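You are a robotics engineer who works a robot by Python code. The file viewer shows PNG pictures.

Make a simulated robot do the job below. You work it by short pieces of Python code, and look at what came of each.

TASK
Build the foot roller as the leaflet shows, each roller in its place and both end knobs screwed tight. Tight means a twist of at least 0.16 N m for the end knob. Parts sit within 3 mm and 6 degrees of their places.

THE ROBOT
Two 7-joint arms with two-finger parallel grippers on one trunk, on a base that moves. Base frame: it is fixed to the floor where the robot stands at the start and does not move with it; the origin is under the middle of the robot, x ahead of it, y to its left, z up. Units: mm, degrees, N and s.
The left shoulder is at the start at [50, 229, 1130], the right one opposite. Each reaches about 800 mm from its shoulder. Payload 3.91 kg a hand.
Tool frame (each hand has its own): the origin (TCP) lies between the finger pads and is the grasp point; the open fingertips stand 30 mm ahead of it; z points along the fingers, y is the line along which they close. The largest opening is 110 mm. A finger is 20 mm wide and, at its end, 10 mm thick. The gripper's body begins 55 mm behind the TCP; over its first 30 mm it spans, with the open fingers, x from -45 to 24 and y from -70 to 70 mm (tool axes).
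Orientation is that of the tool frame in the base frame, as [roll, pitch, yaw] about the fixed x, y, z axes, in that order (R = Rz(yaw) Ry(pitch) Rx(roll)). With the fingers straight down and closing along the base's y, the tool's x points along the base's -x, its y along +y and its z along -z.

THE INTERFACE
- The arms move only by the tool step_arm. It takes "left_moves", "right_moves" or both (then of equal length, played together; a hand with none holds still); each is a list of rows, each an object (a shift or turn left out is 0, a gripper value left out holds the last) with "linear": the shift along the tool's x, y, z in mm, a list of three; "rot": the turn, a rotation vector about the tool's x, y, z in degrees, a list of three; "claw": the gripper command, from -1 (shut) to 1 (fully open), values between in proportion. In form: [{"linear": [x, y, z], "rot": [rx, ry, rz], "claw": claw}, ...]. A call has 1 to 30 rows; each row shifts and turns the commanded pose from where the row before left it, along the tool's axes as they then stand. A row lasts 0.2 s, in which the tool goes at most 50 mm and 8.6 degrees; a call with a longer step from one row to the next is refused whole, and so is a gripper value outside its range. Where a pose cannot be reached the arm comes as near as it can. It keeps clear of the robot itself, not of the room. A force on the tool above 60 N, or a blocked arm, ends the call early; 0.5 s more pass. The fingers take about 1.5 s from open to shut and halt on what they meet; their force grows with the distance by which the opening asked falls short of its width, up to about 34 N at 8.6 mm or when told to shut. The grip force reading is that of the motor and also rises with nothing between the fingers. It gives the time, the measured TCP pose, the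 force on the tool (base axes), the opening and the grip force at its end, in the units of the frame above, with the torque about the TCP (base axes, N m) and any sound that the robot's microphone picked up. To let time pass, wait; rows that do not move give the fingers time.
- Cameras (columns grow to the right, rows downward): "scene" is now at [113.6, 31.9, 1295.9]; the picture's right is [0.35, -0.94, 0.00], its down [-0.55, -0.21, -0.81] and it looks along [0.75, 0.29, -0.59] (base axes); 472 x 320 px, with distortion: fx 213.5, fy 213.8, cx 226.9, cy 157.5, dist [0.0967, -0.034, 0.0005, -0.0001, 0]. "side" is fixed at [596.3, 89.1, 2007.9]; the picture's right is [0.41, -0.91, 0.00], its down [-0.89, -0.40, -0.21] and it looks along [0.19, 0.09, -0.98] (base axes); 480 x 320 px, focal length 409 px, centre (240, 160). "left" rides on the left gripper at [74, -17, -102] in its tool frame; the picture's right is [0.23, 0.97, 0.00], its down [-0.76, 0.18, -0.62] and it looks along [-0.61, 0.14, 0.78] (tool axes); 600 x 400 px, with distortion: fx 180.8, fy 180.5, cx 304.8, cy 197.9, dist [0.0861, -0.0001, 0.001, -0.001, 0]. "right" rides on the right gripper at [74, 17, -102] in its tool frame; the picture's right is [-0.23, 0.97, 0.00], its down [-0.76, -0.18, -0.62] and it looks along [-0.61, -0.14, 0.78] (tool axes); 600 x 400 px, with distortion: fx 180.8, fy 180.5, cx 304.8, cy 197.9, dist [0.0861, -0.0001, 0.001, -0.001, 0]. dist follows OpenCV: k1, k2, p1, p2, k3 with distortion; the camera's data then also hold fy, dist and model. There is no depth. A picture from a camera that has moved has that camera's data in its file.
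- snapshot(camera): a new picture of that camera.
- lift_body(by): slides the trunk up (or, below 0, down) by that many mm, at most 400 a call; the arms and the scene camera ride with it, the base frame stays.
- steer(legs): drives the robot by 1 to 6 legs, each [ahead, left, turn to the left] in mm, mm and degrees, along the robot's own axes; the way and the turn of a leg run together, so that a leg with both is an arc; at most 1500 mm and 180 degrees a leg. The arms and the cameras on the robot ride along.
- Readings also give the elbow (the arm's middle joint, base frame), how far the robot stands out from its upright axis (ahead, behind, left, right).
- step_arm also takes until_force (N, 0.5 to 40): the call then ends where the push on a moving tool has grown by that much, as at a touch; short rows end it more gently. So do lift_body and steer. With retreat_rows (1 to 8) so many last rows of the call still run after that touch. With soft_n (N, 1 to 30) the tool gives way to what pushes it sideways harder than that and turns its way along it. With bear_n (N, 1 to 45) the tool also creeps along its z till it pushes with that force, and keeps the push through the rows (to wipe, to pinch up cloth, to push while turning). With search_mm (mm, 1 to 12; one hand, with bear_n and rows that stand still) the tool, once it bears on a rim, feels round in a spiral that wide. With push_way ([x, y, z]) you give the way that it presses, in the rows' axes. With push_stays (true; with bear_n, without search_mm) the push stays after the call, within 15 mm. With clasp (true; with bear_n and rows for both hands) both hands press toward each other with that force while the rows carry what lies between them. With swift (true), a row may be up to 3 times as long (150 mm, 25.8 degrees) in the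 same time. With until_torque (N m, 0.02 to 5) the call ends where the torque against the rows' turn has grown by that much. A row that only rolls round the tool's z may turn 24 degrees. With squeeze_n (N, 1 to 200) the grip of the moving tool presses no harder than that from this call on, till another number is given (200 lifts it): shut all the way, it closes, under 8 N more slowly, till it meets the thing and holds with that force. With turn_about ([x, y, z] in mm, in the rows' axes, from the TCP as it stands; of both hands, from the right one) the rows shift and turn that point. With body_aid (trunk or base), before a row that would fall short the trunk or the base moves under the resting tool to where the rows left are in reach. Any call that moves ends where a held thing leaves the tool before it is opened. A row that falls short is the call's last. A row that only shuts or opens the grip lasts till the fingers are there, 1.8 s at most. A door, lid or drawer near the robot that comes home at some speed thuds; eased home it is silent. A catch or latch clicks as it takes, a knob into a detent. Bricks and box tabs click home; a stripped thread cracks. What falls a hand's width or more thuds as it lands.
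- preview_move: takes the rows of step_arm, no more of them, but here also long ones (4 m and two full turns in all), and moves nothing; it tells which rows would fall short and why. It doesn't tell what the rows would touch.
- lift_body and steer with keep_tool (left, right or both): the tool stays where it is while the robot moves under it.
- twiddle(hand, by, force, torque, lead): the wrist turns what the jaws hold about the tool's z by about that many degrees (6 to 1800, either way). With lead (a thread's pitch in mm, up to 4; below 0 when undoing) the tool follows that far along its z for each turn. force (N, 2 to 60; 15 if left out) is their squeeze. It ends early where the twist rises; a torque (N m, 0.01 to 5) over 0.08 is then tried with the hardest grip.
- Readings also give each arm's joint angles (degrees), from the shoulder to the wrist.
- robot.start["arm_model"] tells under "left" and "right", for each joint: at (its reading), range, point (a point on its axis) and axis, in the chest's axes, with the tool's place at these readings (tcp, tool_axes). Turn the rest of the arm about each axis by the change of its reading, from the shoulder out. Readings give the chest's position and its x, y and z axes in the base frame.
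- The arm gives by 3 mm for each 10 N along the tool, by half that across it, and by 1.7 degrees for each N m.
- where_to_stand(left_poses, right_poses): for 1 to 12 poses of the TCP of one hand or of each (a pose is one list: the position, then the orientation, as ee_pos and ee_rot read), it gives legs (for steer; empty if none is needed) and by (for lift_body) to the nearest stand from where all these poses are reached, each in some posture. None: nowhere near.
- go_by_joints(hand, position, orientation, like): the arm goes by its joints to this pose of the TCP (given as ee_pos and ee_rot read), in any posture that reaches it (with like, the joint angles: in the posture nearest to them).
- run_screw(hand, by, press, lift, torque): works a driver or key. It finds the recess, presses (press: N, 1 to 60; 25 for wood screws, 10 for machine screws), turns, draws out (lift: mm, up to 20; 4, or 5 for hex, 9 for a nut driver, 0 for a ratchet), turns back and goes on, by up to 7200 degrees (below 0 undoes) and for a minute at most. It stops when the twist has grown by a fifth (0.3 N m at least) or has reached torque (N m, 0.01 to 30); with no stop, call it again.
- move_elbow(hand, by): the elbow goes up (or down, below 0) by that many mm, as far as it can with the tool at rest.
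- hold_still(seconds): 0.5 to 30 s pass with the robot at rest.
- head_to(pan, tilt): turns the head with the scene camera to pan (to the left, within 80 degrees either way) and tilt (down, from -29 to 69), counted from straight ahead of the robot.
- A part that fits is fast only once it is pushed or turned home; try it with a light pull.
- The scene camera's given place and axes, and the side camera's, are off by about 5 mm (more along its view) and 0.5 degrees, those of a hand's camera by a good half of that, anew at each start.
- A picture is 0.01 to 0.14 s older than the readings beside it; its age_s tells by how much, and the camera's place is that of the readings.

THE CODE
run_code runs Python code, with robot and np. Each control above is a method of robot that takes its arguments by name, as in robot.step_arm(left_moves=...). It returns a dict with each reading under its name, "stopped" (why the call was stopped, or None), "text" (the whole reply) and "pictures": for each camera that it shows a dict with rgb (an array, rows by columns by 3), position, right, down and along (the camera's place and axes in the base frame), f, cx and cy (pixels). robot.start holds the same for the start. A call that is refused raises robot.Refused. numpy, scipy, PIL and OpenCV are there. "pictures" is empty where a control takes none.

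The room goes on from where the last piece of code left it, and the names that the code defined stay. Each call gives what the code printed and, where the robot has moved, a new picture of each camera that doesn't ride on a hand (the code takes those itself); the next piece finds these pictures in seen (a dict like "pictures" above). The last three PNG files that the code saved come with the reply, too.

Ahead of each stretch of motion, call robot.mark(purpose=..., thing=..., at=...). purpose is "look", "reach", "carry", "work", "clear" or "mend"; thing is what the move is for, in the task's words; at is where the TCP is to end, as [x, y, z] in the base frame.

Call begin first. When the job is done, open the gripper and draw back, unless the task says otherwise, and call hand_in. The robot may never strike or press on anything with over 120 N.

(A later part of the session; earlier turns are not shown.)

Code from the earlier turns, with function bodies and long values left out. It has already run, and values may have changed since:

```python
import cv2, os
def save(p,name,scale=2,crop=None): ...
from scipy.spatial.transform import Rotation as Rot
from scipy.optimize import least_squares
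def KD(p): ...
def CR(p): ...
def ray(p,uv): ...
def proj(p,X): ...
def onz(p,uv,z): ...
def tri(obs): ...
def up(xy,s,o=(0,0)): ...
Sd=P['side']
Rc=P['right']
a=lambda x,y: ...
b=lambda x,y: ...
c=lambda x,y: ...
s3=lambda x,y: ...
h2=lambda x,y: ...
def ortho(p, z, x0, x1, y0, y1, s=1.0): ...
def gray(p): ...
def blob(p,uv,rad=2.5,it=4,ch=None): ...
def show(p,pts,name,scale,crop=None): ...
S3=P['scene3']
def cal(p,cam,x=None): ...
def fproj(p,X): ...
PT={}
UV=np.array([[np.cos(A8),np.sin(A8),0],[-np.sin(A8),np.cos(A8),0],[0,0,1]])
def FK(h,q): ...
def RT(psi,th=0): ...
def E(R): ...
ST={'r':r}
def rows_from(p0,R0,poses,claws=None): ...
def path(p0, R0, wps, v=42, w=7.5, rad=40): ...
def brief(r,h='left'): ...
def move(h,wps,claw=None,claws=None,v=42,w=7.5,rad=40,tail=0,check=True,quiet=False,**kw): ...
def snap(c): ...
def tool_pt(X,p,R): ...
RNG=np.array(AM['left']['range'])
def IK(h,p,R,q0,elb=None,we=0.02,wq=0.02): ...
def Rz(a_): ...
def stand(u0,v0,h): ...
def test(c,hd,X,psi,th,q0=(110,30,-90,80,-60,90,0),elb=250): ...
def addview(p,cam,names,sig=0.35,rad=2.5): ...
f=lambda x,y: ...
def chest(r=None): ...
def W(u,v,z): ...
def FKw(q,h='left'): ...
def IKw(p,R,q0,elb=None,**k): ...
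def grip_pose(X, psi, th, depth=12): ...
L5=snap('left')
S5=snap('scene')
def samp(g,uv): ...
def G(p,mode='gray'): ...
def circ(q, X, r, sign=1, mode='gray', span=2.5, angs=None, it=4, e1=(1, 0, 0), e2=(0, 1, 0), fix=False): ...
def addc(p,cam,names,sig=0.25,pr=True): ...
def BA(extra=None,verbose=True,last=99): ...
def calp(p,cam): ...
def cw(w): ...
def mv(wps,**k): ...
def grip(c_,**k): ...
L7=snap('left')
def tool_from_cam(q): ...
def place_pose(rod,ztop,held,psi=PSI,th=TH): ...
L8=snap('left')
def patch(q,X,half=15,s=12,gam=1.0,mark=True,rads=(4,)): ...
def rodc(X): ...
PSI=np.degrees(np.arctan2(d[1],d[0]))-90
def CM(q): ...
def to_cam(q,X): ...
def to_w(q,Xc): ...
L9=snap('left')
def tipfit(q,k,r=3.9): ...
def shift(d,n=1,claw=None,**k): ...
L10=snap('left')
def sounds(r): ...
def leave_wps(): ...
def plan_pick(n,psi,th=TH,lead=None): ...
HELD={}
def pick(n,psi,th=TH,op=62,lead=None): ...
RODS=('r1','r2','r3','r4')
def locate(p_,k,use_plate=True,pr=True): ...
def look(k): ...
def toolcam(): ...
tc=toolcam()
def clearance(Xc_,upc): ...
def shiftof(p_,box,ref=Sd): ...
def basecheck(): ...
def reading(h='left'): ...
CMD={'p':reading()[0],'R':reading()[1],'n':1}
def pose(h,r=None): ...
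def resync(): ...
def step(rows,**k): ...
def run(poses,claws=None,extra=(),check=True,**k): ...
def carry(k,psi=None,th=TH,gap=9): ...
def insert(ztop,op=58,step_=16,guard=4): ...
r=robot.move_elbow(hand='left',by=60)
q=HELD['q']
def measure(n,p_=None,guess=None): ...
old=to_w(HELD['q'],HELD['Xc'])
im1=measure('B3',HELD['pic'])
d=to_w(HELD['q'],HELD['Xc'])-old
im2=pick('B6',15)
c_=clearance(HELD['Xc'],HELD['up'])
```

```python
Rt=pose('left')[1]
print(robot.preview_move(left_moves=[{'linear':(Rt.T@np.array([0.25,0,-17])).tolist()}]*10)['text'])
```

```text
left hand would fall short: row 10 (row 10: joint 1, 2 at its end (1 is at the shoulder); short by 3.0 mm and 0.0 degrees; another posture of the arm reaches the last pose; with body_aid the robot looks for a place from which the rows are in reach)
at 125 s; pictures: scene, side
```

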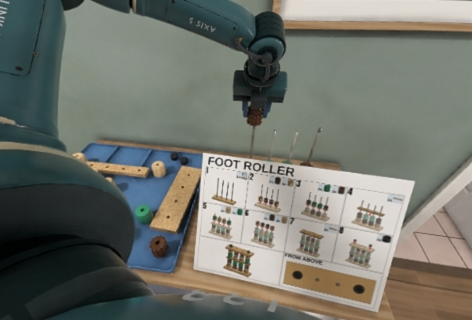

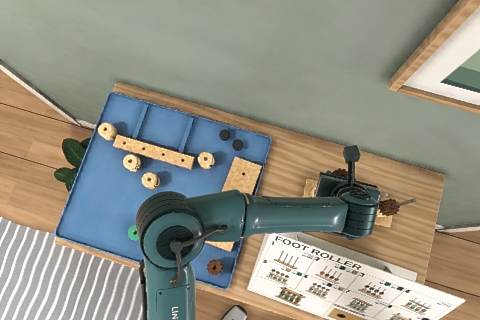

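```python
HELD['off'][:2]*=0.8
insert(1028)
print(ST['r']['left_joint angles'],ST['r']['left_elbow'])
for k in ('m1','m2','m3','m4','T3','T4','T6','T2'): print(k,PT[k],UV@PT[k])
```

```text
t 126.6 None [804.5, -40.3, 1150.9] [179.9, -26.1, 10.2] F [0.4, -0.4, -0.6] w 40.4 q [-50, 141, 42, 102, -90, 62, 86] elbz 1432.2  | read-cmd [-1.3  0.3 -0.7] [-0.03, -0.08, 0.09]
t 128.8 None [805.4, -40.5, 1030.8] [179.9, -26.1, 10.2] F [0.2, -0.1, 0.3] w 58.2 q [-64, 145, 37, 100, -105, 51, 100] elbz 1380.6  | read-cmd [-0.1  0.1 -1.1] [-0.02, -0.06, 0.07]
[-64.2, 144.8, 37.0, 100.0, -104.7, 51.1, 99.6] [617.1, 159.8, 1380.6]
m1 [721.  514.7 892.1] [785.6 409.3 892.1]
m2 [728.9 457.1 892. ] [785.4 351.2 892. ]
m3 [736.7 399.6 892. ] [785.1 293.2 892. ]
m4 [744.5 342.1 892.1] [784.9 235.2 892.1]
T3 [655.8 397.7 911.3] [704.8 302.5 911.3]
T4 [679.6 467.3 911.2] [738.  368.2 911.2]
T6 [731.8 574.6 911.3] [804.6 467.2 911.3]
T2 [771.2 282.2 911.1] [803.  172.1 911.1]
at 129 s; pictures: scene, side, i.png
```

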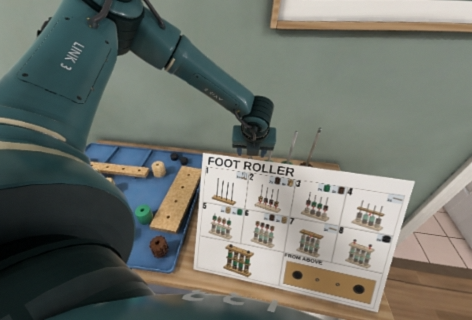

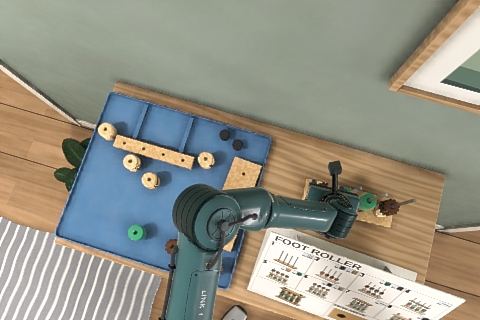

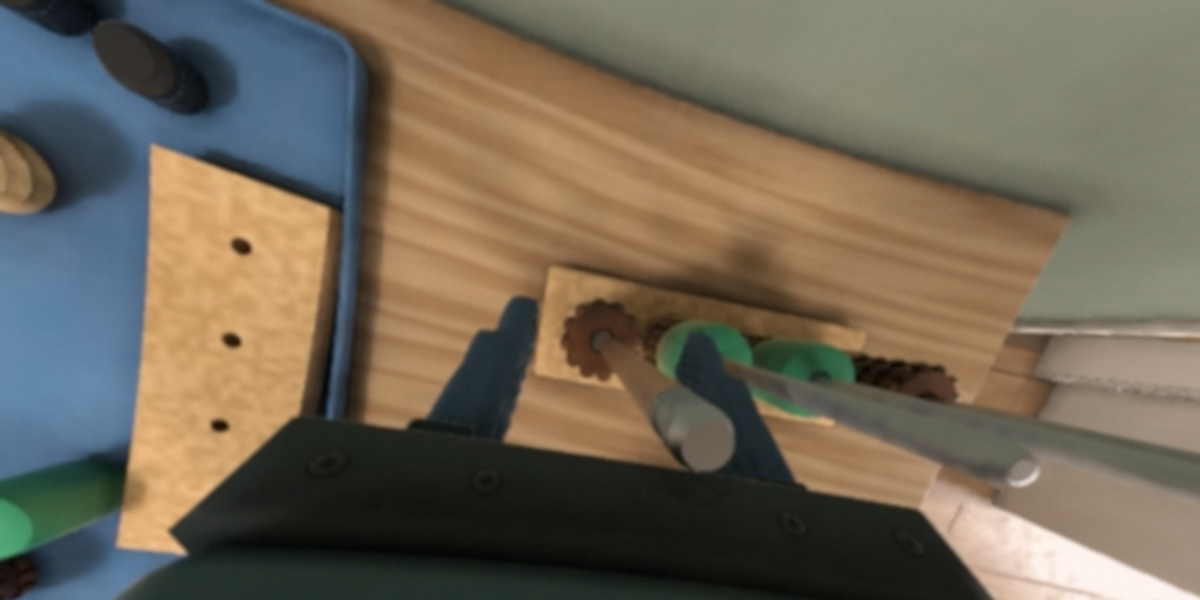

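```python
mc=np.mean([PT['m%d'%i] for i in (1,2,3,4)],0); d=PT['m4']-PT['m1']; psiM=np.degrees(np.arctan2(d[1],d[0])); print(mc,psiM)
RM=RT(psiM,0); pM=mc+[0,0,17]; tg=pM+[0,0,110]
p0,R0=pose('left'); pL=leave_wps()[0][0]+[0,0,25]
qa,e,_=IKw(pL,R0,ST['r']['left_joint angles']); print(qa,e)
for el,qq in ((1290,(95,80,-120,70,-60,60,-90)),(1260,(85,80,-110,70,-60,60,-90))):
    qb,e,_=IKw(tg,RM,qq,el,we=0.3); print(qb,e)
    for s in np.linspace(0,1,9):
        a_,b_,pts=FKw(qa+(qb-qa)*s); print('  ',round(s,2),UV@a_,'tilt',round(np.degrees(np.arccos(-b_[2,2]))),'elb',UV@pts[3],'wr',UV@pts[5])
# thickness of the bar, the plate and a roller from the earlier close picture
q=calp(L7,'left')
def side_view(q,X,dirv,half=30,s=10):
    dirv=np.array(dirv,float); hs=np.arange(-half,half,1/s); zs=np.arange(10,-60,-1/s); Z,H=np.meshgrid(zs,hs,indexing='ij')
    Wp=np.array(X)+H.reshape(-1,1)*dirv+Z.reshape(-1,1)*[0,0,1]; uv=fproj(q,Wp)
    im=cv2.remap(q['rgb'],uv[:,0].reshape(H.shape).astype('f4'),uv[:,1].reshape(H.shape).astype('f4'),cv2.INTER_CUBIC).copy()
    for z in range(0,-60,-10): cv2.line(im,(0,int((10-z)*s)),(30,int((10-z)*s)),(255,0,255),1); cv2.putText(im,str(z),(32,int((10-z)*s)+4),0,.45,(255,0,255),1)
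    return im
q1_=calp(L5,'left'); pd=(PT['p4']-PT['p1']); pd/=np.linalg.norm(pd); pn_=np.cross([0,0,1],pd)
Rcc=calp(Rc,'right')
save(np.hstack([side_view(calp(S5,'scene'),mc-UV[0]*16,-UV[1],20),side_view(calp(L8,'left'),PT['p3']-pn_*38,pd,20),side_view(calp(L10,'left'),PT['p3']-pn_*38,pd,20),side_view(calp(S3,'scene'),PT['G2']-21*np.array([.77,.64,0]),[.64,-.77,0],20)]),'a.png',1)
save(ortho(q1_,892,690,790,300,560,5),'b.png',1); save(ortho(q1_,882.5,560,830,100,230,4),'c.png',1); print(PT['p1'],PT['p4'])
```

```text
[732.8 428.4 892.1] -82.24288919319056
[-44.  139.7  44.7 107.2 -87.5  67.9  87.9] 0.005314654341720966
[ 42.5  92.6 -60.8  66.1 -80.6  74.1 -89.5] 0.24764498639006186
   0.0 [ 759.9 -152.3 1193. ] tilt 26 elb [ 589.8  119.2 1450.7] wr [ 676.5 -155.2 1363.7]
   0.12 [ 815.1  -55.8 1224.8] tilt 29 elb [ 562.6  163.8 1460.5] wr [ 725.1  -79.3 1390.4]
   0.25 [ 843.4   46.5 1243.8] tilt 30 elb [ 535.2  205.7 1457.5] wr [ 756.5    8.2 1408.4]
   0.38 [ 849.   143.3 1242.4] tilt 28 elb [ 510.6  242.8 1442.5] wr [ 772.1   98.1 1410.2]
   0.5 [ 839.2  224.8 1218.9] tilt 24 elb [ 491.3  273.  1417.7] wr [ 776.3  180.7 1392.6]
   0.62 [ 822.1  283.9 1176.8] tilt 18 elb [ 479.4  294.9 1386.2] wr [ 775.   247.8 1357.3]
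   0.75 [ 804.5  318.  1123.7] tilt 12 elb [ 476.2  307.6 1351.5] wr [ 773.6  294.2 1309.7]
   0.88 [ 791.3  329.  1068.4] tilt 6 elb [ 481.7  311.1 1317.5] wr [ 776.2  318.3 1257.5]
   1.0 [ 785.   322.2 1019.1] tilt 0 elb [ 495.2  305.9 1288. ] wr [ 784.8  322.2 1209.1]
[ 133.8   94.4 -144.    66.4  -88.7   79.2  -88.9] 0.8000895507764447
   0.0 [ 759.9 -152.3 1193. ] tilt 26 elb [ 589.8  119.2 1450.7] wr [ 676.5 -155.2 1363.7]
   0.12 [ 826.9    0.8 1267.7] tilt 35 elb [ 530.9  182.2 1482. ] wr [ 724.5  -39.9 1422.5]
   0.25 [ 830.3  161.8 1306.6] tilt 37 elb [ 471.6  242.7 1475.8] wr [ 734.4   97.7 1457.6]
   0.38 [ 796.5  292.6 1284.6] tilt 32 elb [ 425.8  291.9 1438.6] wr [ 719.2  226.7 1445.1]
   0.5 [ 760.   367.4 1213.4] tilt 23 elb [ 402.5  324.  1383.3] wr [ 703.1  318.7 1388. ]
   0.62 [ 741.7  384.2 1126.7] tilt 14 elb [ 404.3  337.3 1326.3] wr [ 703.6  361.2 1311.4]
   0.75 [ 744.7  363.2 1056.6] tilt 6 elb [ 426.2  334.9 1282.3] wr [ 723.4  361.7 1245.4]
   0.88 [ 762.1  334.  1019.9] tilt 3 elb [ 458.4  322.9 1260.9] wr [ 754.1  340.8 1209.6]
   1.0 [ 784.7  322.2 1019.2] tilt 0 elb [ 488.7  308.8 1264. ] wr [ 784.   322.1 1209.2]
[607.6 159.2 882.4] [781.3 171.7 882.3]
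at 129 s; pictures: a.png, b.png, c.png
```

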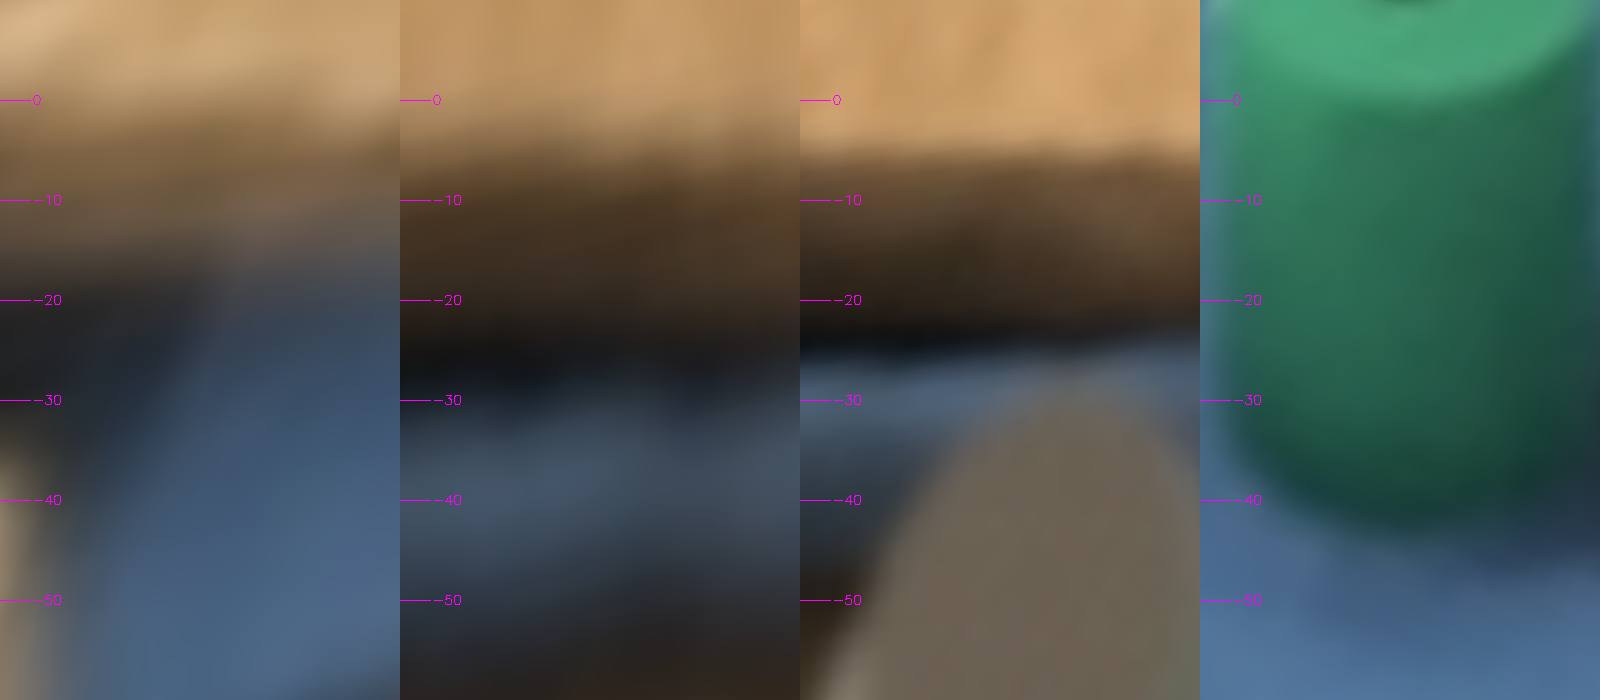

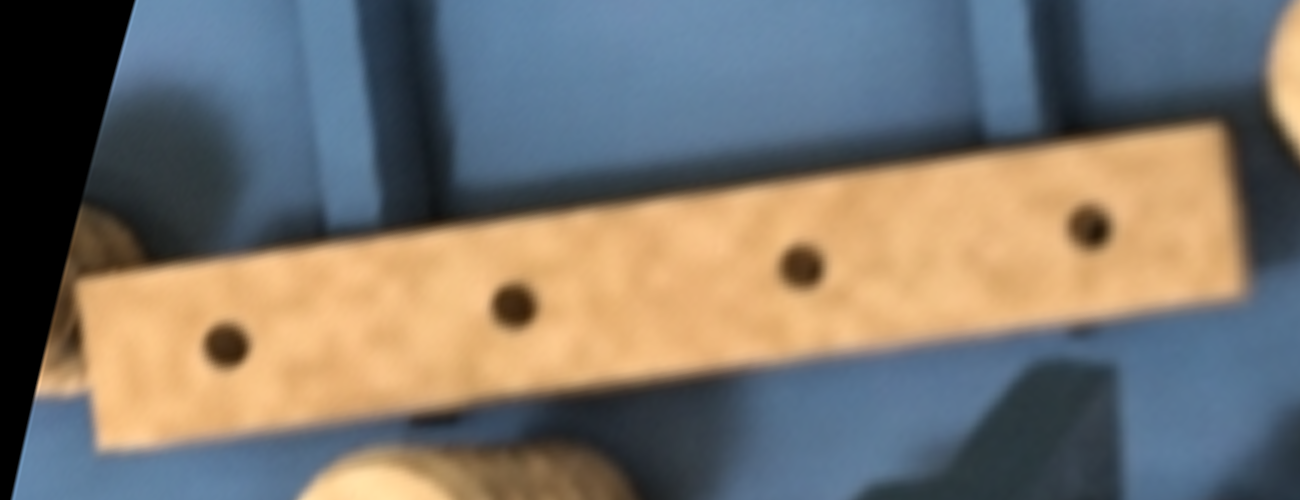

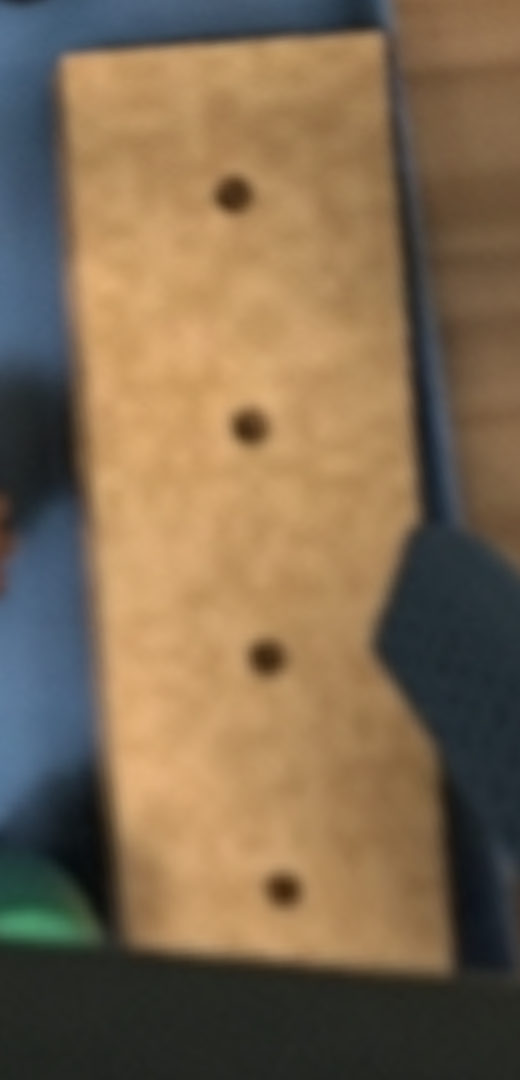

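```python
HR=45.5
def IKj(p,R,q0,j=0):
    c0,Cx=chest(); rg=RNG
    def f(x):
        q=np.insert(x,j,q0[j]); a_,b_,_=FK('left',q); return np.r_[Cx@a_+c0-p,3*Rot.from_matrix(Cx@b_@R.T).as_rotvec(degrees=True)]
    s=least_squares(f,np.delete(np.array(q0,float),j)); return np.insert(s.x,j,q0[j]),np.linalg.norm(s.fun)
tg=pM+[0,0,85]
qb,e=IKj(tg,RM,(92,90,-110,66,-80,74,-90)); print(qb,e,[ (UV@FKw(qa+(qb-qa)*s)[0]).round().tolist() for s in np.linspace(0,1,7)])
assert e<0.1
p0,R0=pose('left')
robot.mark(purpose='clear',thing='brown roller',at=pL.tolist())
r=run(path(p0,R0,[(pL,R0)],v=46))
robot.mark(purpose='reach',thing='middle bar',at=pM.tolist())
r=robot.go_by_joints(hand='left',position=tg.tolist(),orientation=E(RM),like=qb.tolist()); ST['r']=r; brief(r)
CMD.update(p=tg.copy(),R=RM.copy(),n=3); print(reading()[0]-tg)
M0=snap('left'); q=cal(M0,'left')
for k in ('m2','m3','m4'):
    X,r_,e=circ(q,PT[k],4.5); print(k,X-PT[k],round(r_,2),round(e,2))
show(M0,{k:fproj(q,X)[0] for k,X in PT.items() if k[0] in 'mTp'},'a.png',2.5,(0,0,600,280)); s=basecheck(); save(s,'b.png',6,(280,160,440,250))
```

```text
[  92.    90.7 -112.7   64.4  -80.7   71.4  -90.1] 3.884547883448063e-13 [[760.0, -152.0, 1193.0], [835.0, 24.0, 1256.0], [835.0, 197.0, 1265.0], [801.0, 314.0, 1205.0], [773.0, 356.0, 1111.0], [768.0, 345.0, 1031.0], [785.0, 322.0, 994.0]]
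t 130.3 None [774.0, -45.4, 1193.0] [179.9, -25.9, 10.2] F [0.8, 0.8, 0.3] w 58.2 q [-44, 139, 45, 107, -88, 68, 88] elbz 1450.1  | read-cmd [ 0.2 -0.4  0. ] [-0.05, 0.15, 0.05]
t 135.3 stop None pos [733.3, 427.9, 995.0] rot [-180.0, -0.1, -82.1] F [-0.7, 0.1, 0.8] w 58.2 g 0.1 q [72.9, 90.7, -93.4, 64.3, -80.6, 71.5, -90.0] elb [454.3, 368.2, 1273.7] chest [207.4, -114.3, 1280.4]
[ 0.5 -0.5  0.9]
m2 [-0.2 -0.7  0. ] 4.19 0.04
m3 [-0.2 -0.8  0. ] 4.37 0.08
m4 [-0.2 -1.   0. ] 4.44 0.09
base shift mm (left end, right end, tip4, leaflet, tray): ([-0.10000000149011612, 0.4000000059604645], 0.93) ([0.20000000298023224, 8.899999618530273], 0.58) ([-1.5, -0.4000000059604645], 0.95) ([-0.0, -0.10000000149011612], 1.0) ([1.5, -3.200000047683716], 0.74)
at 135 s; pictures: scene, side, a.png, b.png
```

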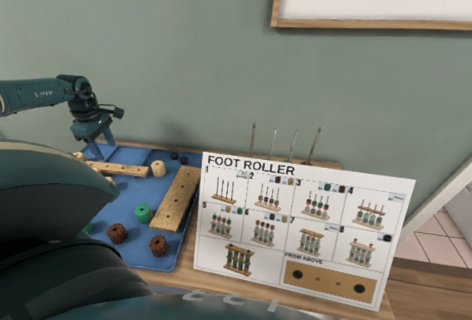

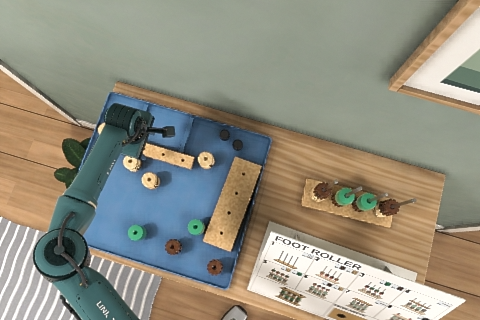

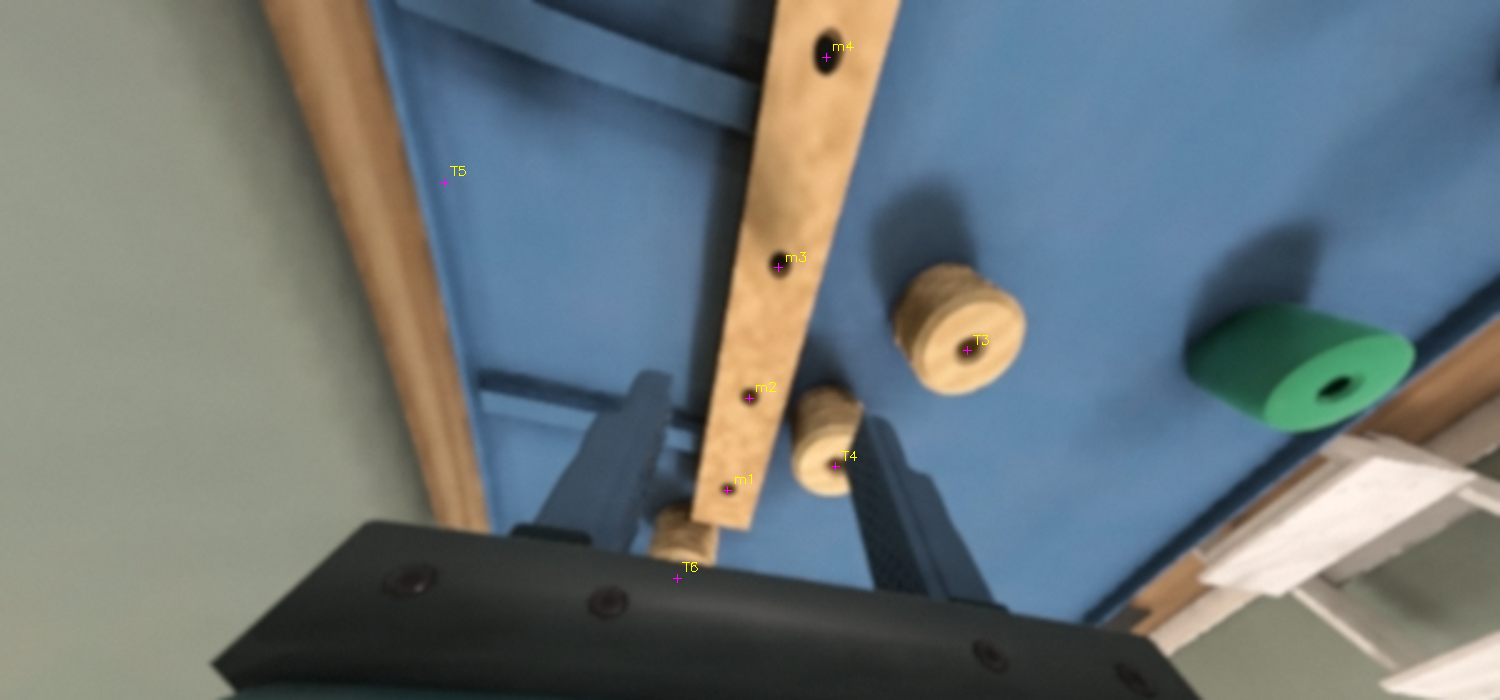

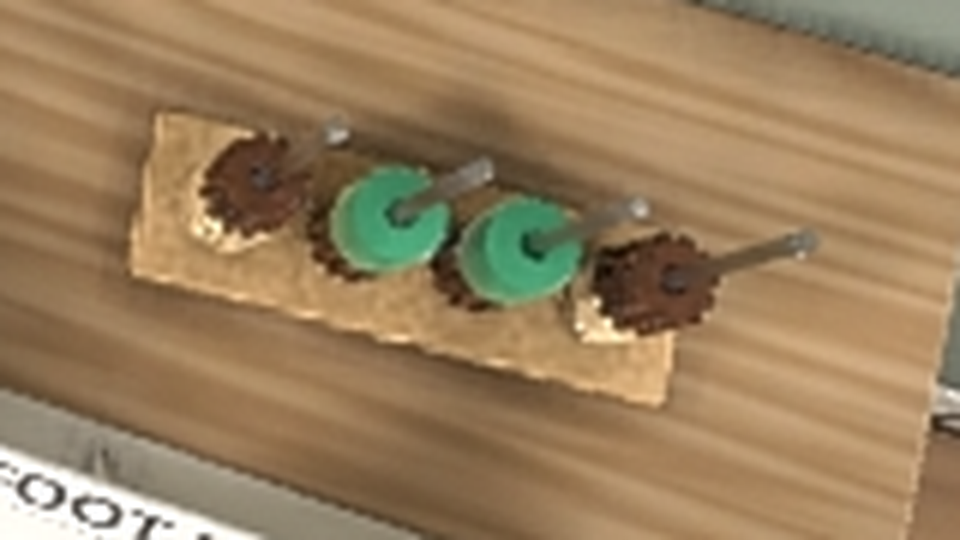

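```python
pM=mc+[-0.2,-0.8,15]+RM[:,0]*12
p0,R0=pose('left')
r=run(path(p0,R0,[(pM+[0,0,40],RM),(pM,RM)],v=28),extra=[{},{'claw':-1}])
M1=snap('left'); q=cal(M1,'left'); BAR={}
for k in ('m2','m3','m4'):
    X,r_,e=circ(q,onz(q,blob(M1,fproj(q,PT[k])[0],5),PT[k][2]),4.6); BAR[k]=to_cam(q,X); print(k,X-PT[k],round(r_,2),round(e,2),to_w(tc,BAR[k]))
print(np.linalg.norm(BAR['m4']-BAR['m3']),np.linalg.norm(BAR['m3']-BAR['m2']))
show(M1,{k:fproj(q,X)[0] for k,X in PT.items() if k[0] in 'mTp'},'a.png',2.5,(0,0,600,280))
```

```text
t 137.5 None [735.0, 415.5, 906.7] [-179.9, 0.1, -82.3] F [0.2, -0.4, 0.1] w 33.3 q [62, 83, -99, 58, -72, 58, -92] elbz 1247.2  | read-cmd [ 0.8 -0.2 -0.4] [0.11, -0.09, -0.06]
m2 [-1.3  1.9  0. ] 4.24 0.09 [-41.3   0.1  14.9]
m3 [-1.3  1.2  0. ] 4.63 0.05 [17.3 -0.  14.8]
m4 [-1.3  0.5  0. ] 4.69 0.11 [76.1 -0.1 14.6]
58.74210991383677 58.65447446147469
at 138 s; pictures: scene, side, a.png
```

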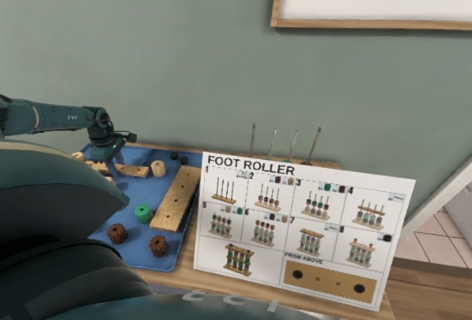

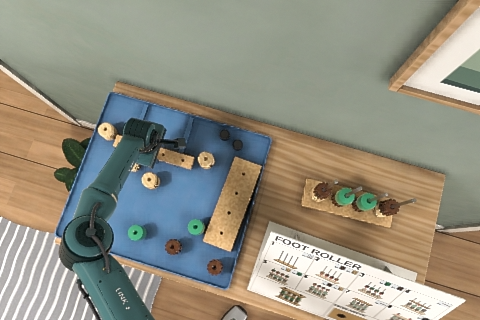

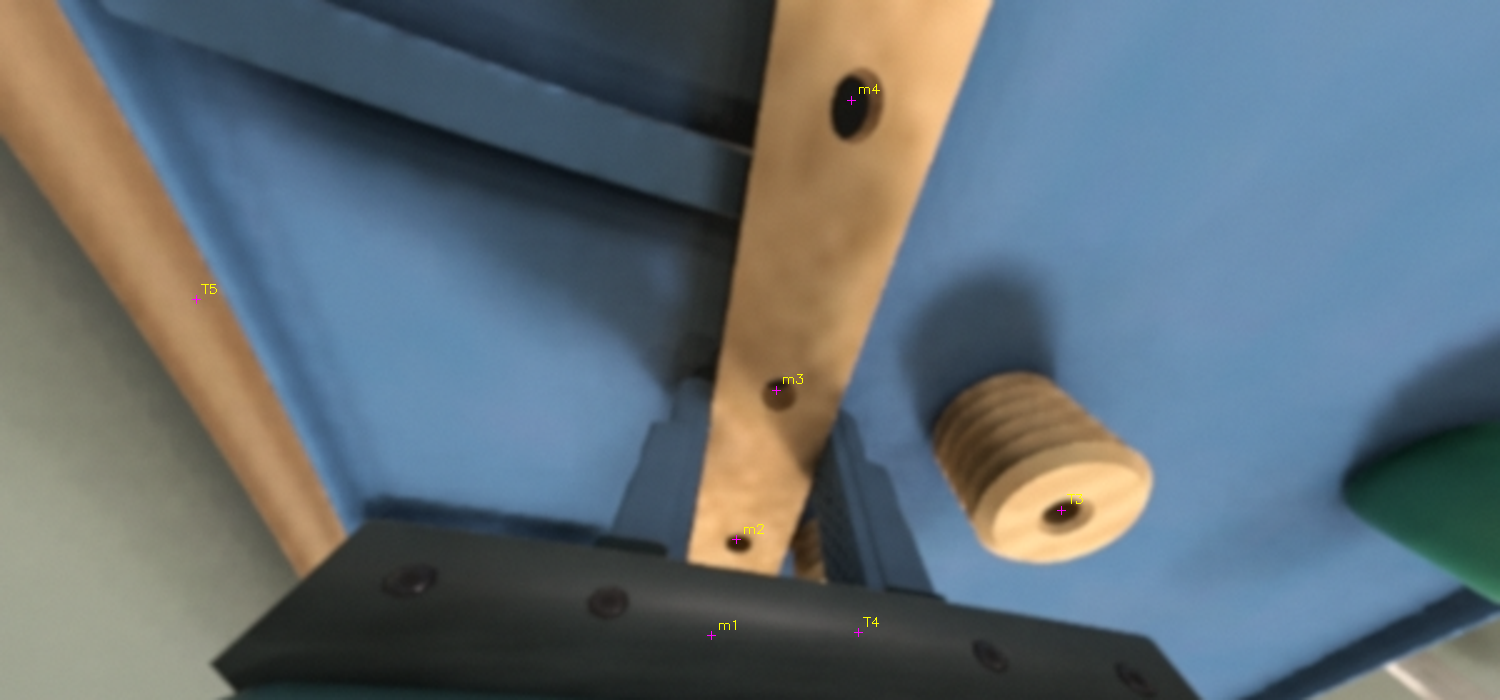

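```python
PITCH=np.linalg.norm(PT['r4'][:2]-PT['r1'][:2])/3
sc_=PITCH/(np.linalg.norm(BAR['m4']-BAR['m2'])/2)
for k in BAR: BAR[k]=BAR[k]*sc_; print(k,to_w(tc,BAR[k]))
BAR['m1']=BAR['m2']-(BAR['m4']-BAR['m2'])/2; BAR_up=CM(q).T@np.array([0,0,1.])
hc=to_w(tc,(BAR['m2']+BAR['m3'])/2); rc=np.mean([PT[k] for k in RODS],0); rc[2]=PT['r1'][2]
RP=RT(PSI-90,0); TB=15
pP=rc+[0,0,TB]-RP@hc; print(pP)
p0,R0=pose('left'); pV=pP+W(-55,12,42)
robot.mark(purpose='carry',thing='middle bar',at=(pP-[0,0,95]).tolist())
r=run(path(p0,R0,[(p0+[0,0,110],R0),(W(755,90,1175),RP),(pV,RP)],v=42,rad=70))
M2=snap('left'); q=cal(M2,'left'); pts={k:fproj(q,X)[0] for k,X in PT.items() if k[0]=='r'}; pts.update({k:fproj(q,to_w(q,X))[0] for k,X in BAR.items()})
show(M2,pts,'a.png',4,(150,0,450,260)); save(np.hstack([patch(q,PT[k]) for k in RODS]),'b.png',1); print(ST['r']['left_elbow'])
```

```text
m2 [-40.2  -0.1  13.7]
m3 [17.9 -0.2 13.6]
m4 [76.  -0.3 13.4]
[ 830.2 -135.5 1141.2]
t 141.5 None [774.0, -131.9, 1183.8] [180.0, 0.0, -80.3] F [0.8, -0.2, -0.7] w 32.9 q [93, 32, -78, 78, -90, 104, -14] elbz 1301.4  | read-cmd [-0.1 -0.6  0.6] [-0.0, 0.0, -0.34]
[638.7, 127.6, 1301.4]
at 142 s; pictures: scene, side, a.png, b.png
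```

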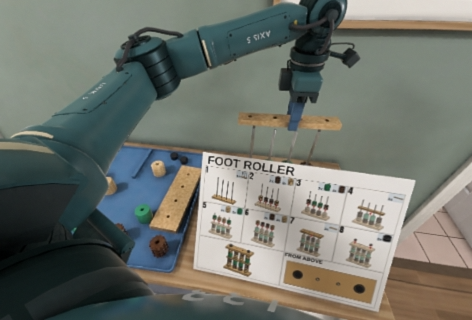

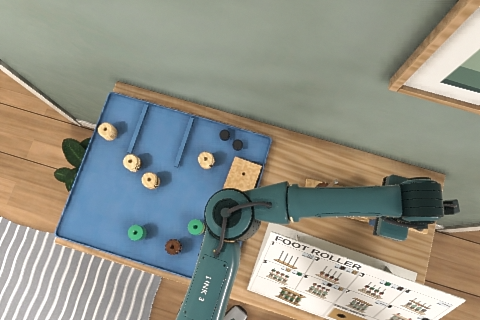

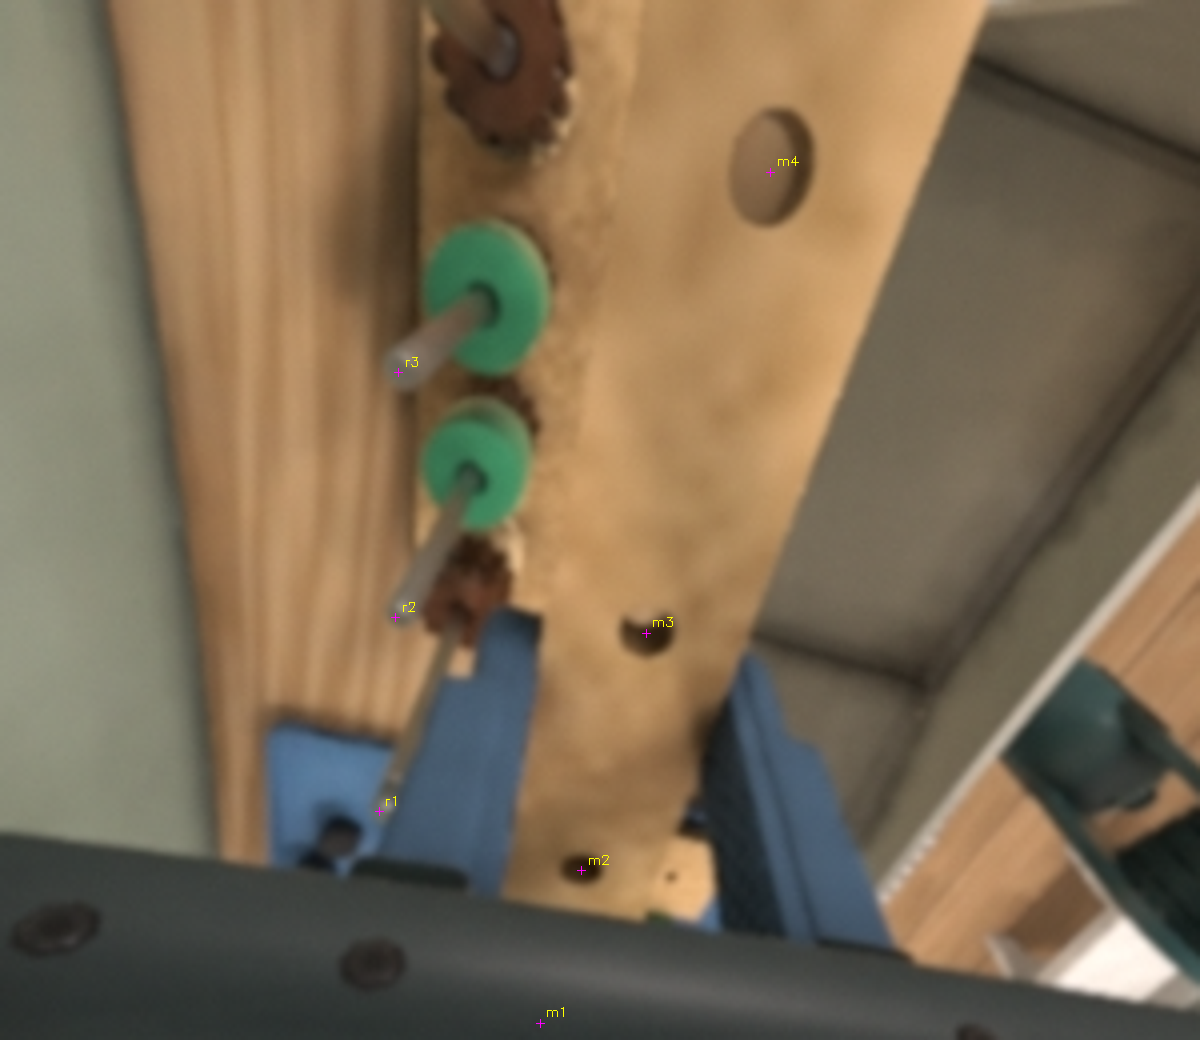

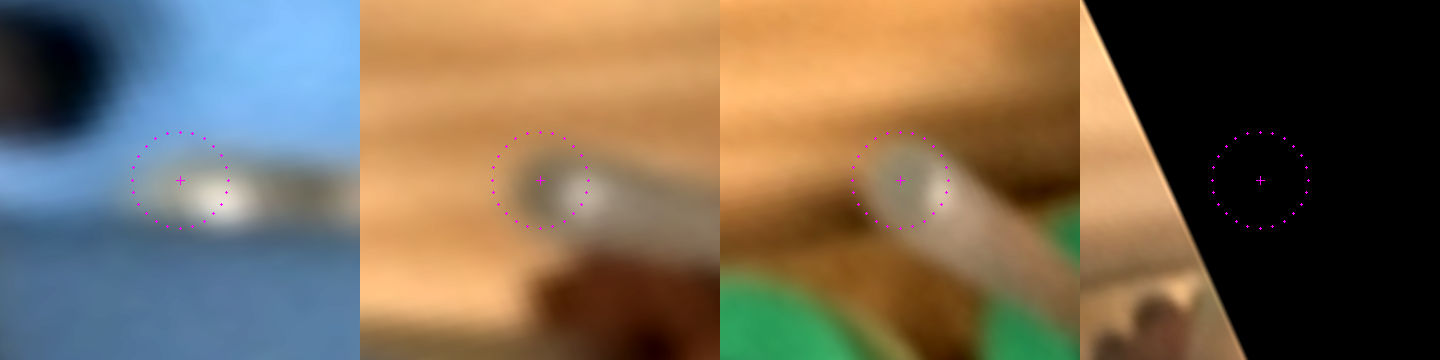

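```python
def linefit(q,A,B,nrm,span=3,mode='gray',sign=0,n=40,it=2):
    g=G(q,mode); A=np.array(A,float);B=np.array(B,float);nrm=np.array(nrm,float); t=np.linspace(-1,1,n); c=np.zeros(2)
    for _ in range(it):
        Pn=(A+B)/2+t[:,None]*(B-A)/2; s=np.linspace(-span,span,41); off=c[0]+c[1]*t
        uv=fproj(q,(Pn[:,None,:]+(off[:,None]+s[None,:])[:,:,None]*nrm).reshape(-1,3)); ok=((uv[:,0]>2)&(uv[:,0]<q['rgb'].shape[1]-3)&(uv[:,1]>2)&(uv[:,1]<q['rgb'].shape[0]-3)).reshape(n,-1).all(1)
        gr=np.diff(samp(g,uv).reshape(n,-1),axis=1); gr=np.abs(gr) if sign==0 else np.clip(sign*gr,0,None); sm=(s[1:]+s[:-1])/2
        w=np.clip(gr-0.6*gr.max(1,keepdims=True),0,None)+1e-9; e=off+(w*sm).sum(1)/w.sum(1)
        so=least_squares(lambda x:(x[0]+x[1]*t-e)[ok],c,loss='cauchy',f_scale=0.25); c=so.x
    return round(c[0],2),round(np.degrees(c[1]/(np.linalg.norm(B-A)/2)),2),round(float(np.median(np.abs(so.fun))),2),int(ok.sum())
eN=np.array([np.cos(np.radians(PSI)),np.sin(np.radians(PSI)),0]); eL=np.cross([0,0,1.],eN)   # normal (to wall), along the row to the left
def RW(n_,l_,z): return np.r_[rc[:2],z]+eN*n_+eL*l_
for nm,qq in (('L8',calp(L8,'left')),('L9',cal(L9,'left')),('M2',cal(M2,'left'))):
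    print(nm,'base far edge',linefit(qq,RW(40.5,-108,879),RW(40.5,108,879),eN,5,sign=-1),'table back edge',linefit(qq,W(960,-440,862),W(962,-60,862),UV[0],7,'rb',-1))
q=cal(M2,'left'); zb=to_w(q,BAR['m3'])[2]; HB={}
for k,an in (('m2',None),('m3',None),('m4',None)):
    Xw=to_w(q,BAR[k]); X,r_,e=circ(q,Xw,4.6,span=1.5); HB[k]=X; print(k,X-Xw,round(r_,2),round(e,2),'n,l',round((X-rc)@eN,2),round((X-rc)@eL,2),round(X[2],1))
n0=(HB['m3']-rc)@eN; l0=(HB['m3']-rc)@eL
print('bar near edge',linefit(q,RW(n0-17.5,l0-65,zb),RW(n0-17.5,l0+0,zb),eN,2.5,'rb',1),'bar far edge by finger',linefit(q,RW(n0+17.5,l0+5,zb),RW(n0+17.5,l0+60,zb),eN,2.5,'rb',-1))
for k in RODS[:3]:
    X,r_,e=tipfit(q,k,3.6); print(k,np.round([(X-PT[k])@eN,(X-PT[k])@eL],2).tolist(),round(e,2))
for k in ('r2','r3'):
    X,r_,e=circ(q,np.r_[PT[k][:2],970],19,-1,'gb',2.5); print('green',k,np.round([(X-PT[k])@eN,(X-PT[k])@eL],2).tolist(),round(r_,2),round(e,2))
```

```text
L8 base far edge (np.float64(-1.03), np.float64(-0.15), 0.15, 40) table back edge (np.float64(0.9), np.float64(-0.1), 0.19, 40)
L9 base far edge (np.float64(-0.83), np.float64(-0.14), 0.12, 40) table back edge (np.float64(0.92), np.float64(-0.15), 0.16, 40)
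M2 base far edge (np.float64(-2.23), np.float64(-0.63), 0.26, 37) table back edge (np.float64(-0.95), np.float64(0.03), 0.15, 25)
m2 [ 0.2 -0.1  0. ] 4.36 0.05 n,l -56.36 42.39 1169.8
m3 [ 0.  -0.2  0. ] 4.56 0.06 n,l -56.72 -15.77 1169.9
m4 [ 0.1 -0.1  0. ] 4.83 0.04 n,l -56.89 -73.81 1170.0
bar near edge (np.float64(0.25), np.float64(0.34), 0.05, 40) bar far edge by finger (np.float64(-0.87), np.float64(-0.8), 0.13, 40)
r1 [0.05, 0.05] 0.01
r2 [-1.32, -1.28] 0.06
r3 [-0.51, -1.09] 0.08
green r2 [-0.18, 1.0] 20.36 0.64
green r3 [0.29, 1.33] 19.91 0.61
at 142 s; pictures: none, as the robot has not moved
```

```python
for nm,pp in (('start',Sd),('late',s)):
    qq=cal(pp,'side'); print(nm,'near edge',linefit(qq,RW(-40,-105,879),RW(-40,105,879),eN,7,sign=1,n=80),'left end',linefit(qq,RW(-32,116,879),RW(32,116,879),eL,7,sign=-1))
def shaft(q,X,z0,z1,mode='rb',n=20):
    # lateral offset of a rod's silhouette from its predicted line, at several heights
    d=X[:2]-q['position'][:2]; d=np.r_[d/np.linalg.norm(d),0]; s_=np.cross([0,0,1.],d); out=[]
    for z in np.linspace(z0,z1,n):
        t=np.linspace(-7.5,7.5,76); uv=fproj(q,np.r_[X[:2],z]+t[:,None]*s_)
        if uv[:,1].min()<2: continue
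        gr=sum(np.diff(samp(G(q,m),uv))**2 for m in ('r','g','rb'))**.5; tm=(t[1:]+t[:-1])/2; es=[]
        for sg in (-1,1):
            m=(np.abs(tm-sg*4)<2.3); w=np.clip(gr[m]-0.7*gr[m].max(),0,None); es.append((w*tm[m]).sum()/w.sum())
        out.append((z,(es[0]+es[1])/2,es[1]-es[0]))
    return s_,np.array(out)
q=cal(M2,'left')
def rodview(q,X,z0=975,z1=1125,s=8):
    d=X[:2]-q['position'][:2]; d=np.r_[d/np.linalg.norm(d),0]; s_=np.cross([0,0,1.],d)
    Z,T=np.meshgrid(np.arange(z1,z0,-.25),np.arange(-15,15,1/s),indexing='ij'); uv=fproj(q,np.r_[X[:2],0]+T.reshape(-1,1)*s_+Z.reshape(-1,1)*[0,0,1])
    im=cv2.remap(q['rgb'],uv[:,0].reshape(T.shape).astype('f4'),uv[:,1].reshape(T.shape).astype('f4'),cv2.INTER_CUBIC).copy()
    for t in (-4,4): im[::6,int((15+t)*s)]=(255,0,255)
    return im
for k in RODS:
    s_,o=shaft(q,PT[k],985,1090); print(k,'dir n,l',round(s_@eN,2),round(s_@eL,2),np.round(o[:,1],1).tolist(),np.round(np.median(o[:,2]),1))
save(np.hstack([rodview(q,PT[k]) for k in RODS]),'a.png',1.5)
save(ortho(q,879,770,900,-270,20,4),'b.png',1)
```

```text
start near edge (np.float64(-1.01), np.float64(0.33), 0.49, 80) left end (np.float64(-1.33), np.float64(2.47), 4.14, 40)
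late near edge (np.float64(-0.48), np.float64(0.05), 0.57, 80) left end (np.float64(8.44), np.float64(3.49), 0.31, 40)
r1 dir n,l -0.97 0.25 [0.9, 1.0, 0.7, 0.7, 0.8, 0.8, 0.9, 0.8, 0.1, 0.1, 0.2, 0.3, 0.2, 0.2, 0.4, 0.8, 0.1, 0.2, 0.2, 0.2] 6.7
r2 dir n,l -0.93 0.38 [0.2, 0.4, 0.6, 0.7, 0.6, -0.1, 1.4, 1.5, 1.4, 1.2, 1.0, 0.5, 0.7, 0.9, 0.5, 0.8, 1.0, 1.1, 1.0, -0.3] 8.4
r3 dir n,l -0.71 0.71 [0.5, 0.2, 0.1, -0.0, 0.0, 0.1, 0.1, -0.0, -0.1, -0.0, -0.1, -0.1, 0.1, -0.1, 0.1, 0.1, 0.2, 0.2, 0.3, 0.2] 8.4
r4 dir n,l 0.41 0.91 [-0.7] 8.5
at 142 s; pictures: a.png, b.png
```

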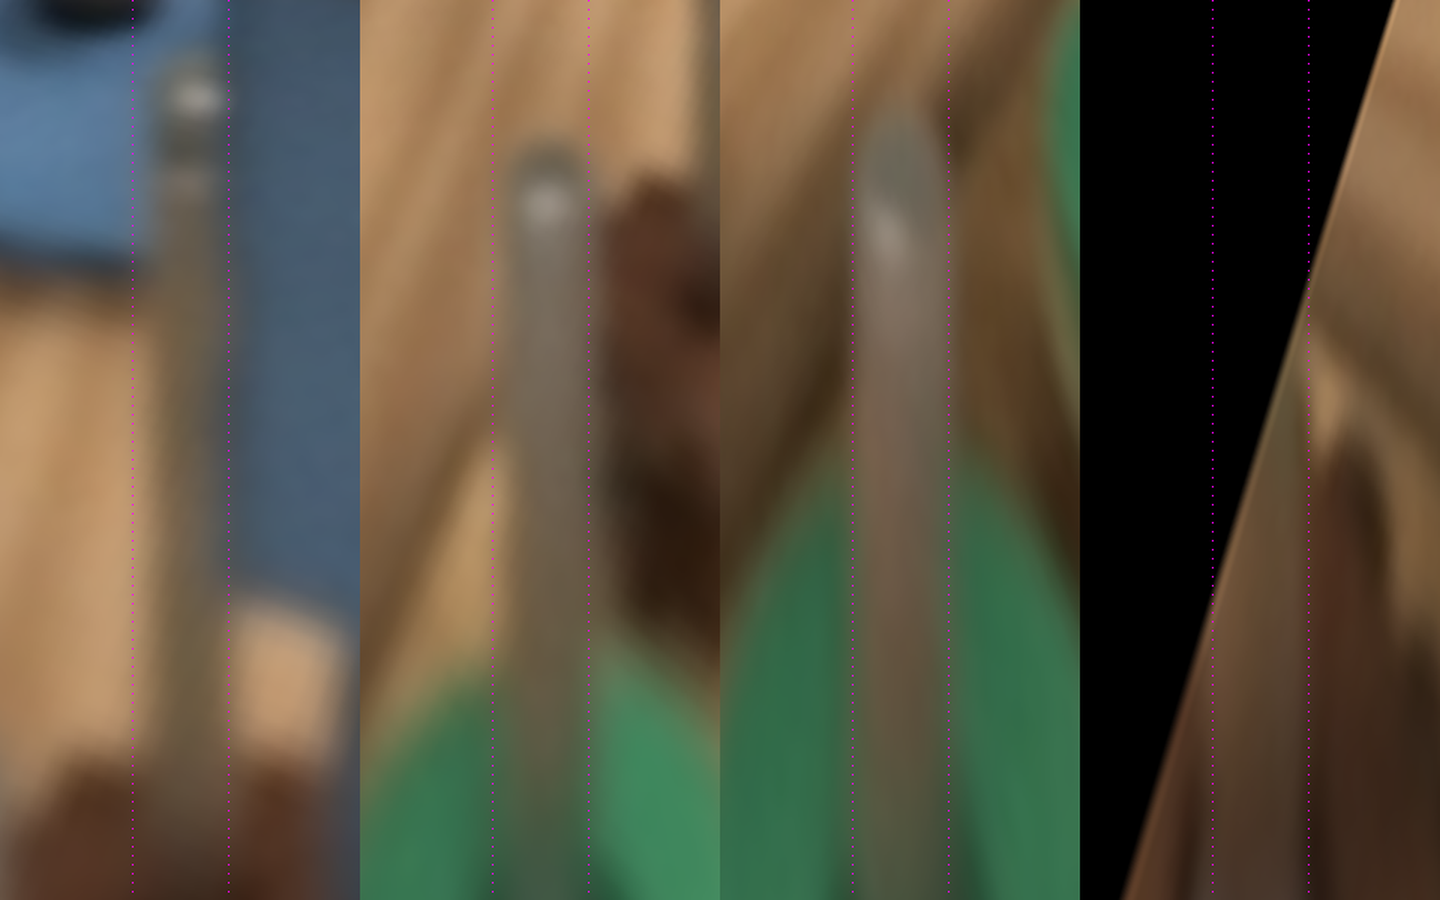

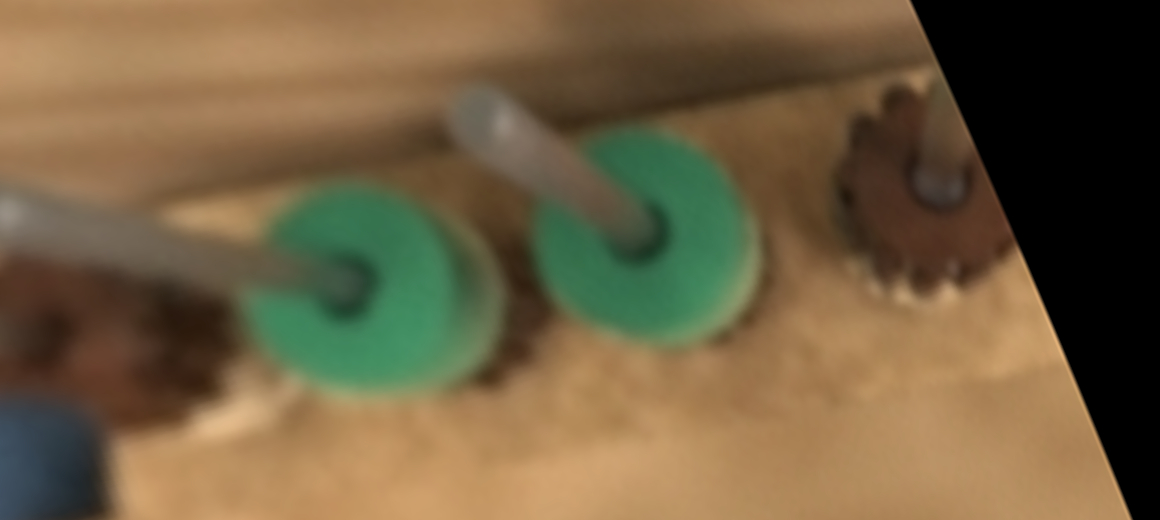

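```python
def nudge(dw,yaw=0,about=None):
    # pose after a world shift dw and a turn about the vertical through 'about' (offset from the TCP)
    p0,R0=pose('left'); o=np.zeros(3) if about is None else np.array(about,float)
    return p0+o-Rz(yaw)@o+np.array(dw,float),Rz(yaw)@R0
cur=(HB['m2']+HB['m3'])/2; want=RW(-0.9,-0.5,PT['r1'][2]+TB+4)
p0,R0=pose('left'); pn,Rn=nudge(want-cur,0.6,R0@hc)
r=run(path(p0,R0,[(pn+W(-6,0,16),Rn),(pn,Rn)],v=22,rad=20))
def barlook(tag,holes=('m2','m3','m4'),half=17.5):
    p_=snap('left'); q=cal(p_,'left'); H={}
    for k in holes:
        Xw=to_w(q,BAR[k]); H[k]=Xw; print(k,'n,l,z',round((Xw-rc)@eN,2),round((Xw-rc)@eL,2),round(Xw[2],1))
    a_,b_=H[holes[0]],H[holes[-1]]; print('bar slope',round(np.degrees((a_-b_)@eN/((a_-b_)@eL)),2))
    print('base far edge',linefit(q,RW(39.5,-108,879),RW(39.5,20,879),eN,5,sign=-1),'table back edge',linefit(q,W(960,-440,862),W(962,-60,862),UV[0],7,'rb',-1))
    return p_,q,H
for k in HB: BAR[k]=to_cam(cal(M2,'left'),HB[k])
M3,q,H=barlook('M3')
pts={k:fproj(q,X)[0] for k,X in PT.items() if k[0]=='r'}; pts.update({k:fproj(q,to_w(q,X))[0] for k,X in BAR.items()})
show(M3,pts,'a.png',4,(150,0,450,260)); save(np.hstack([patch(q,PT['r4'],10,24),patch(q,H['m4'],10,24,rads=(4.7,))]),'b.png',1); save(snap('scene'),'c.png',10,(235,95,345,165))
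```

```text
t 143.0 None [831.0, -135.2, 1143.8] [-179.8, 0.0, -79.3] F [-0.1, 0.0, -0.6] w 32.9 q [91, 26, -80, 61, -94, 99, -25] elbz 1287.2  | read-cmd [-0.4  0.1 -1.2] [0.04, -0.2, 0.14]
m2 n,l,z -1.44 29.39 1131.8
m3 n,l,z -0.8 -28.78 1131.9
m4 n,l,z 0.02 -86.81 1132.0
bar slope -0.72
base far edge (np.float64(-0.74), np.float64(0.01), 0.15, 40) table back edge (np.float64(-1.33), np.float64(-0.02), 0.13, 27)
at 143 s; pictures: scene, side, a.png, b.png, c.png
```

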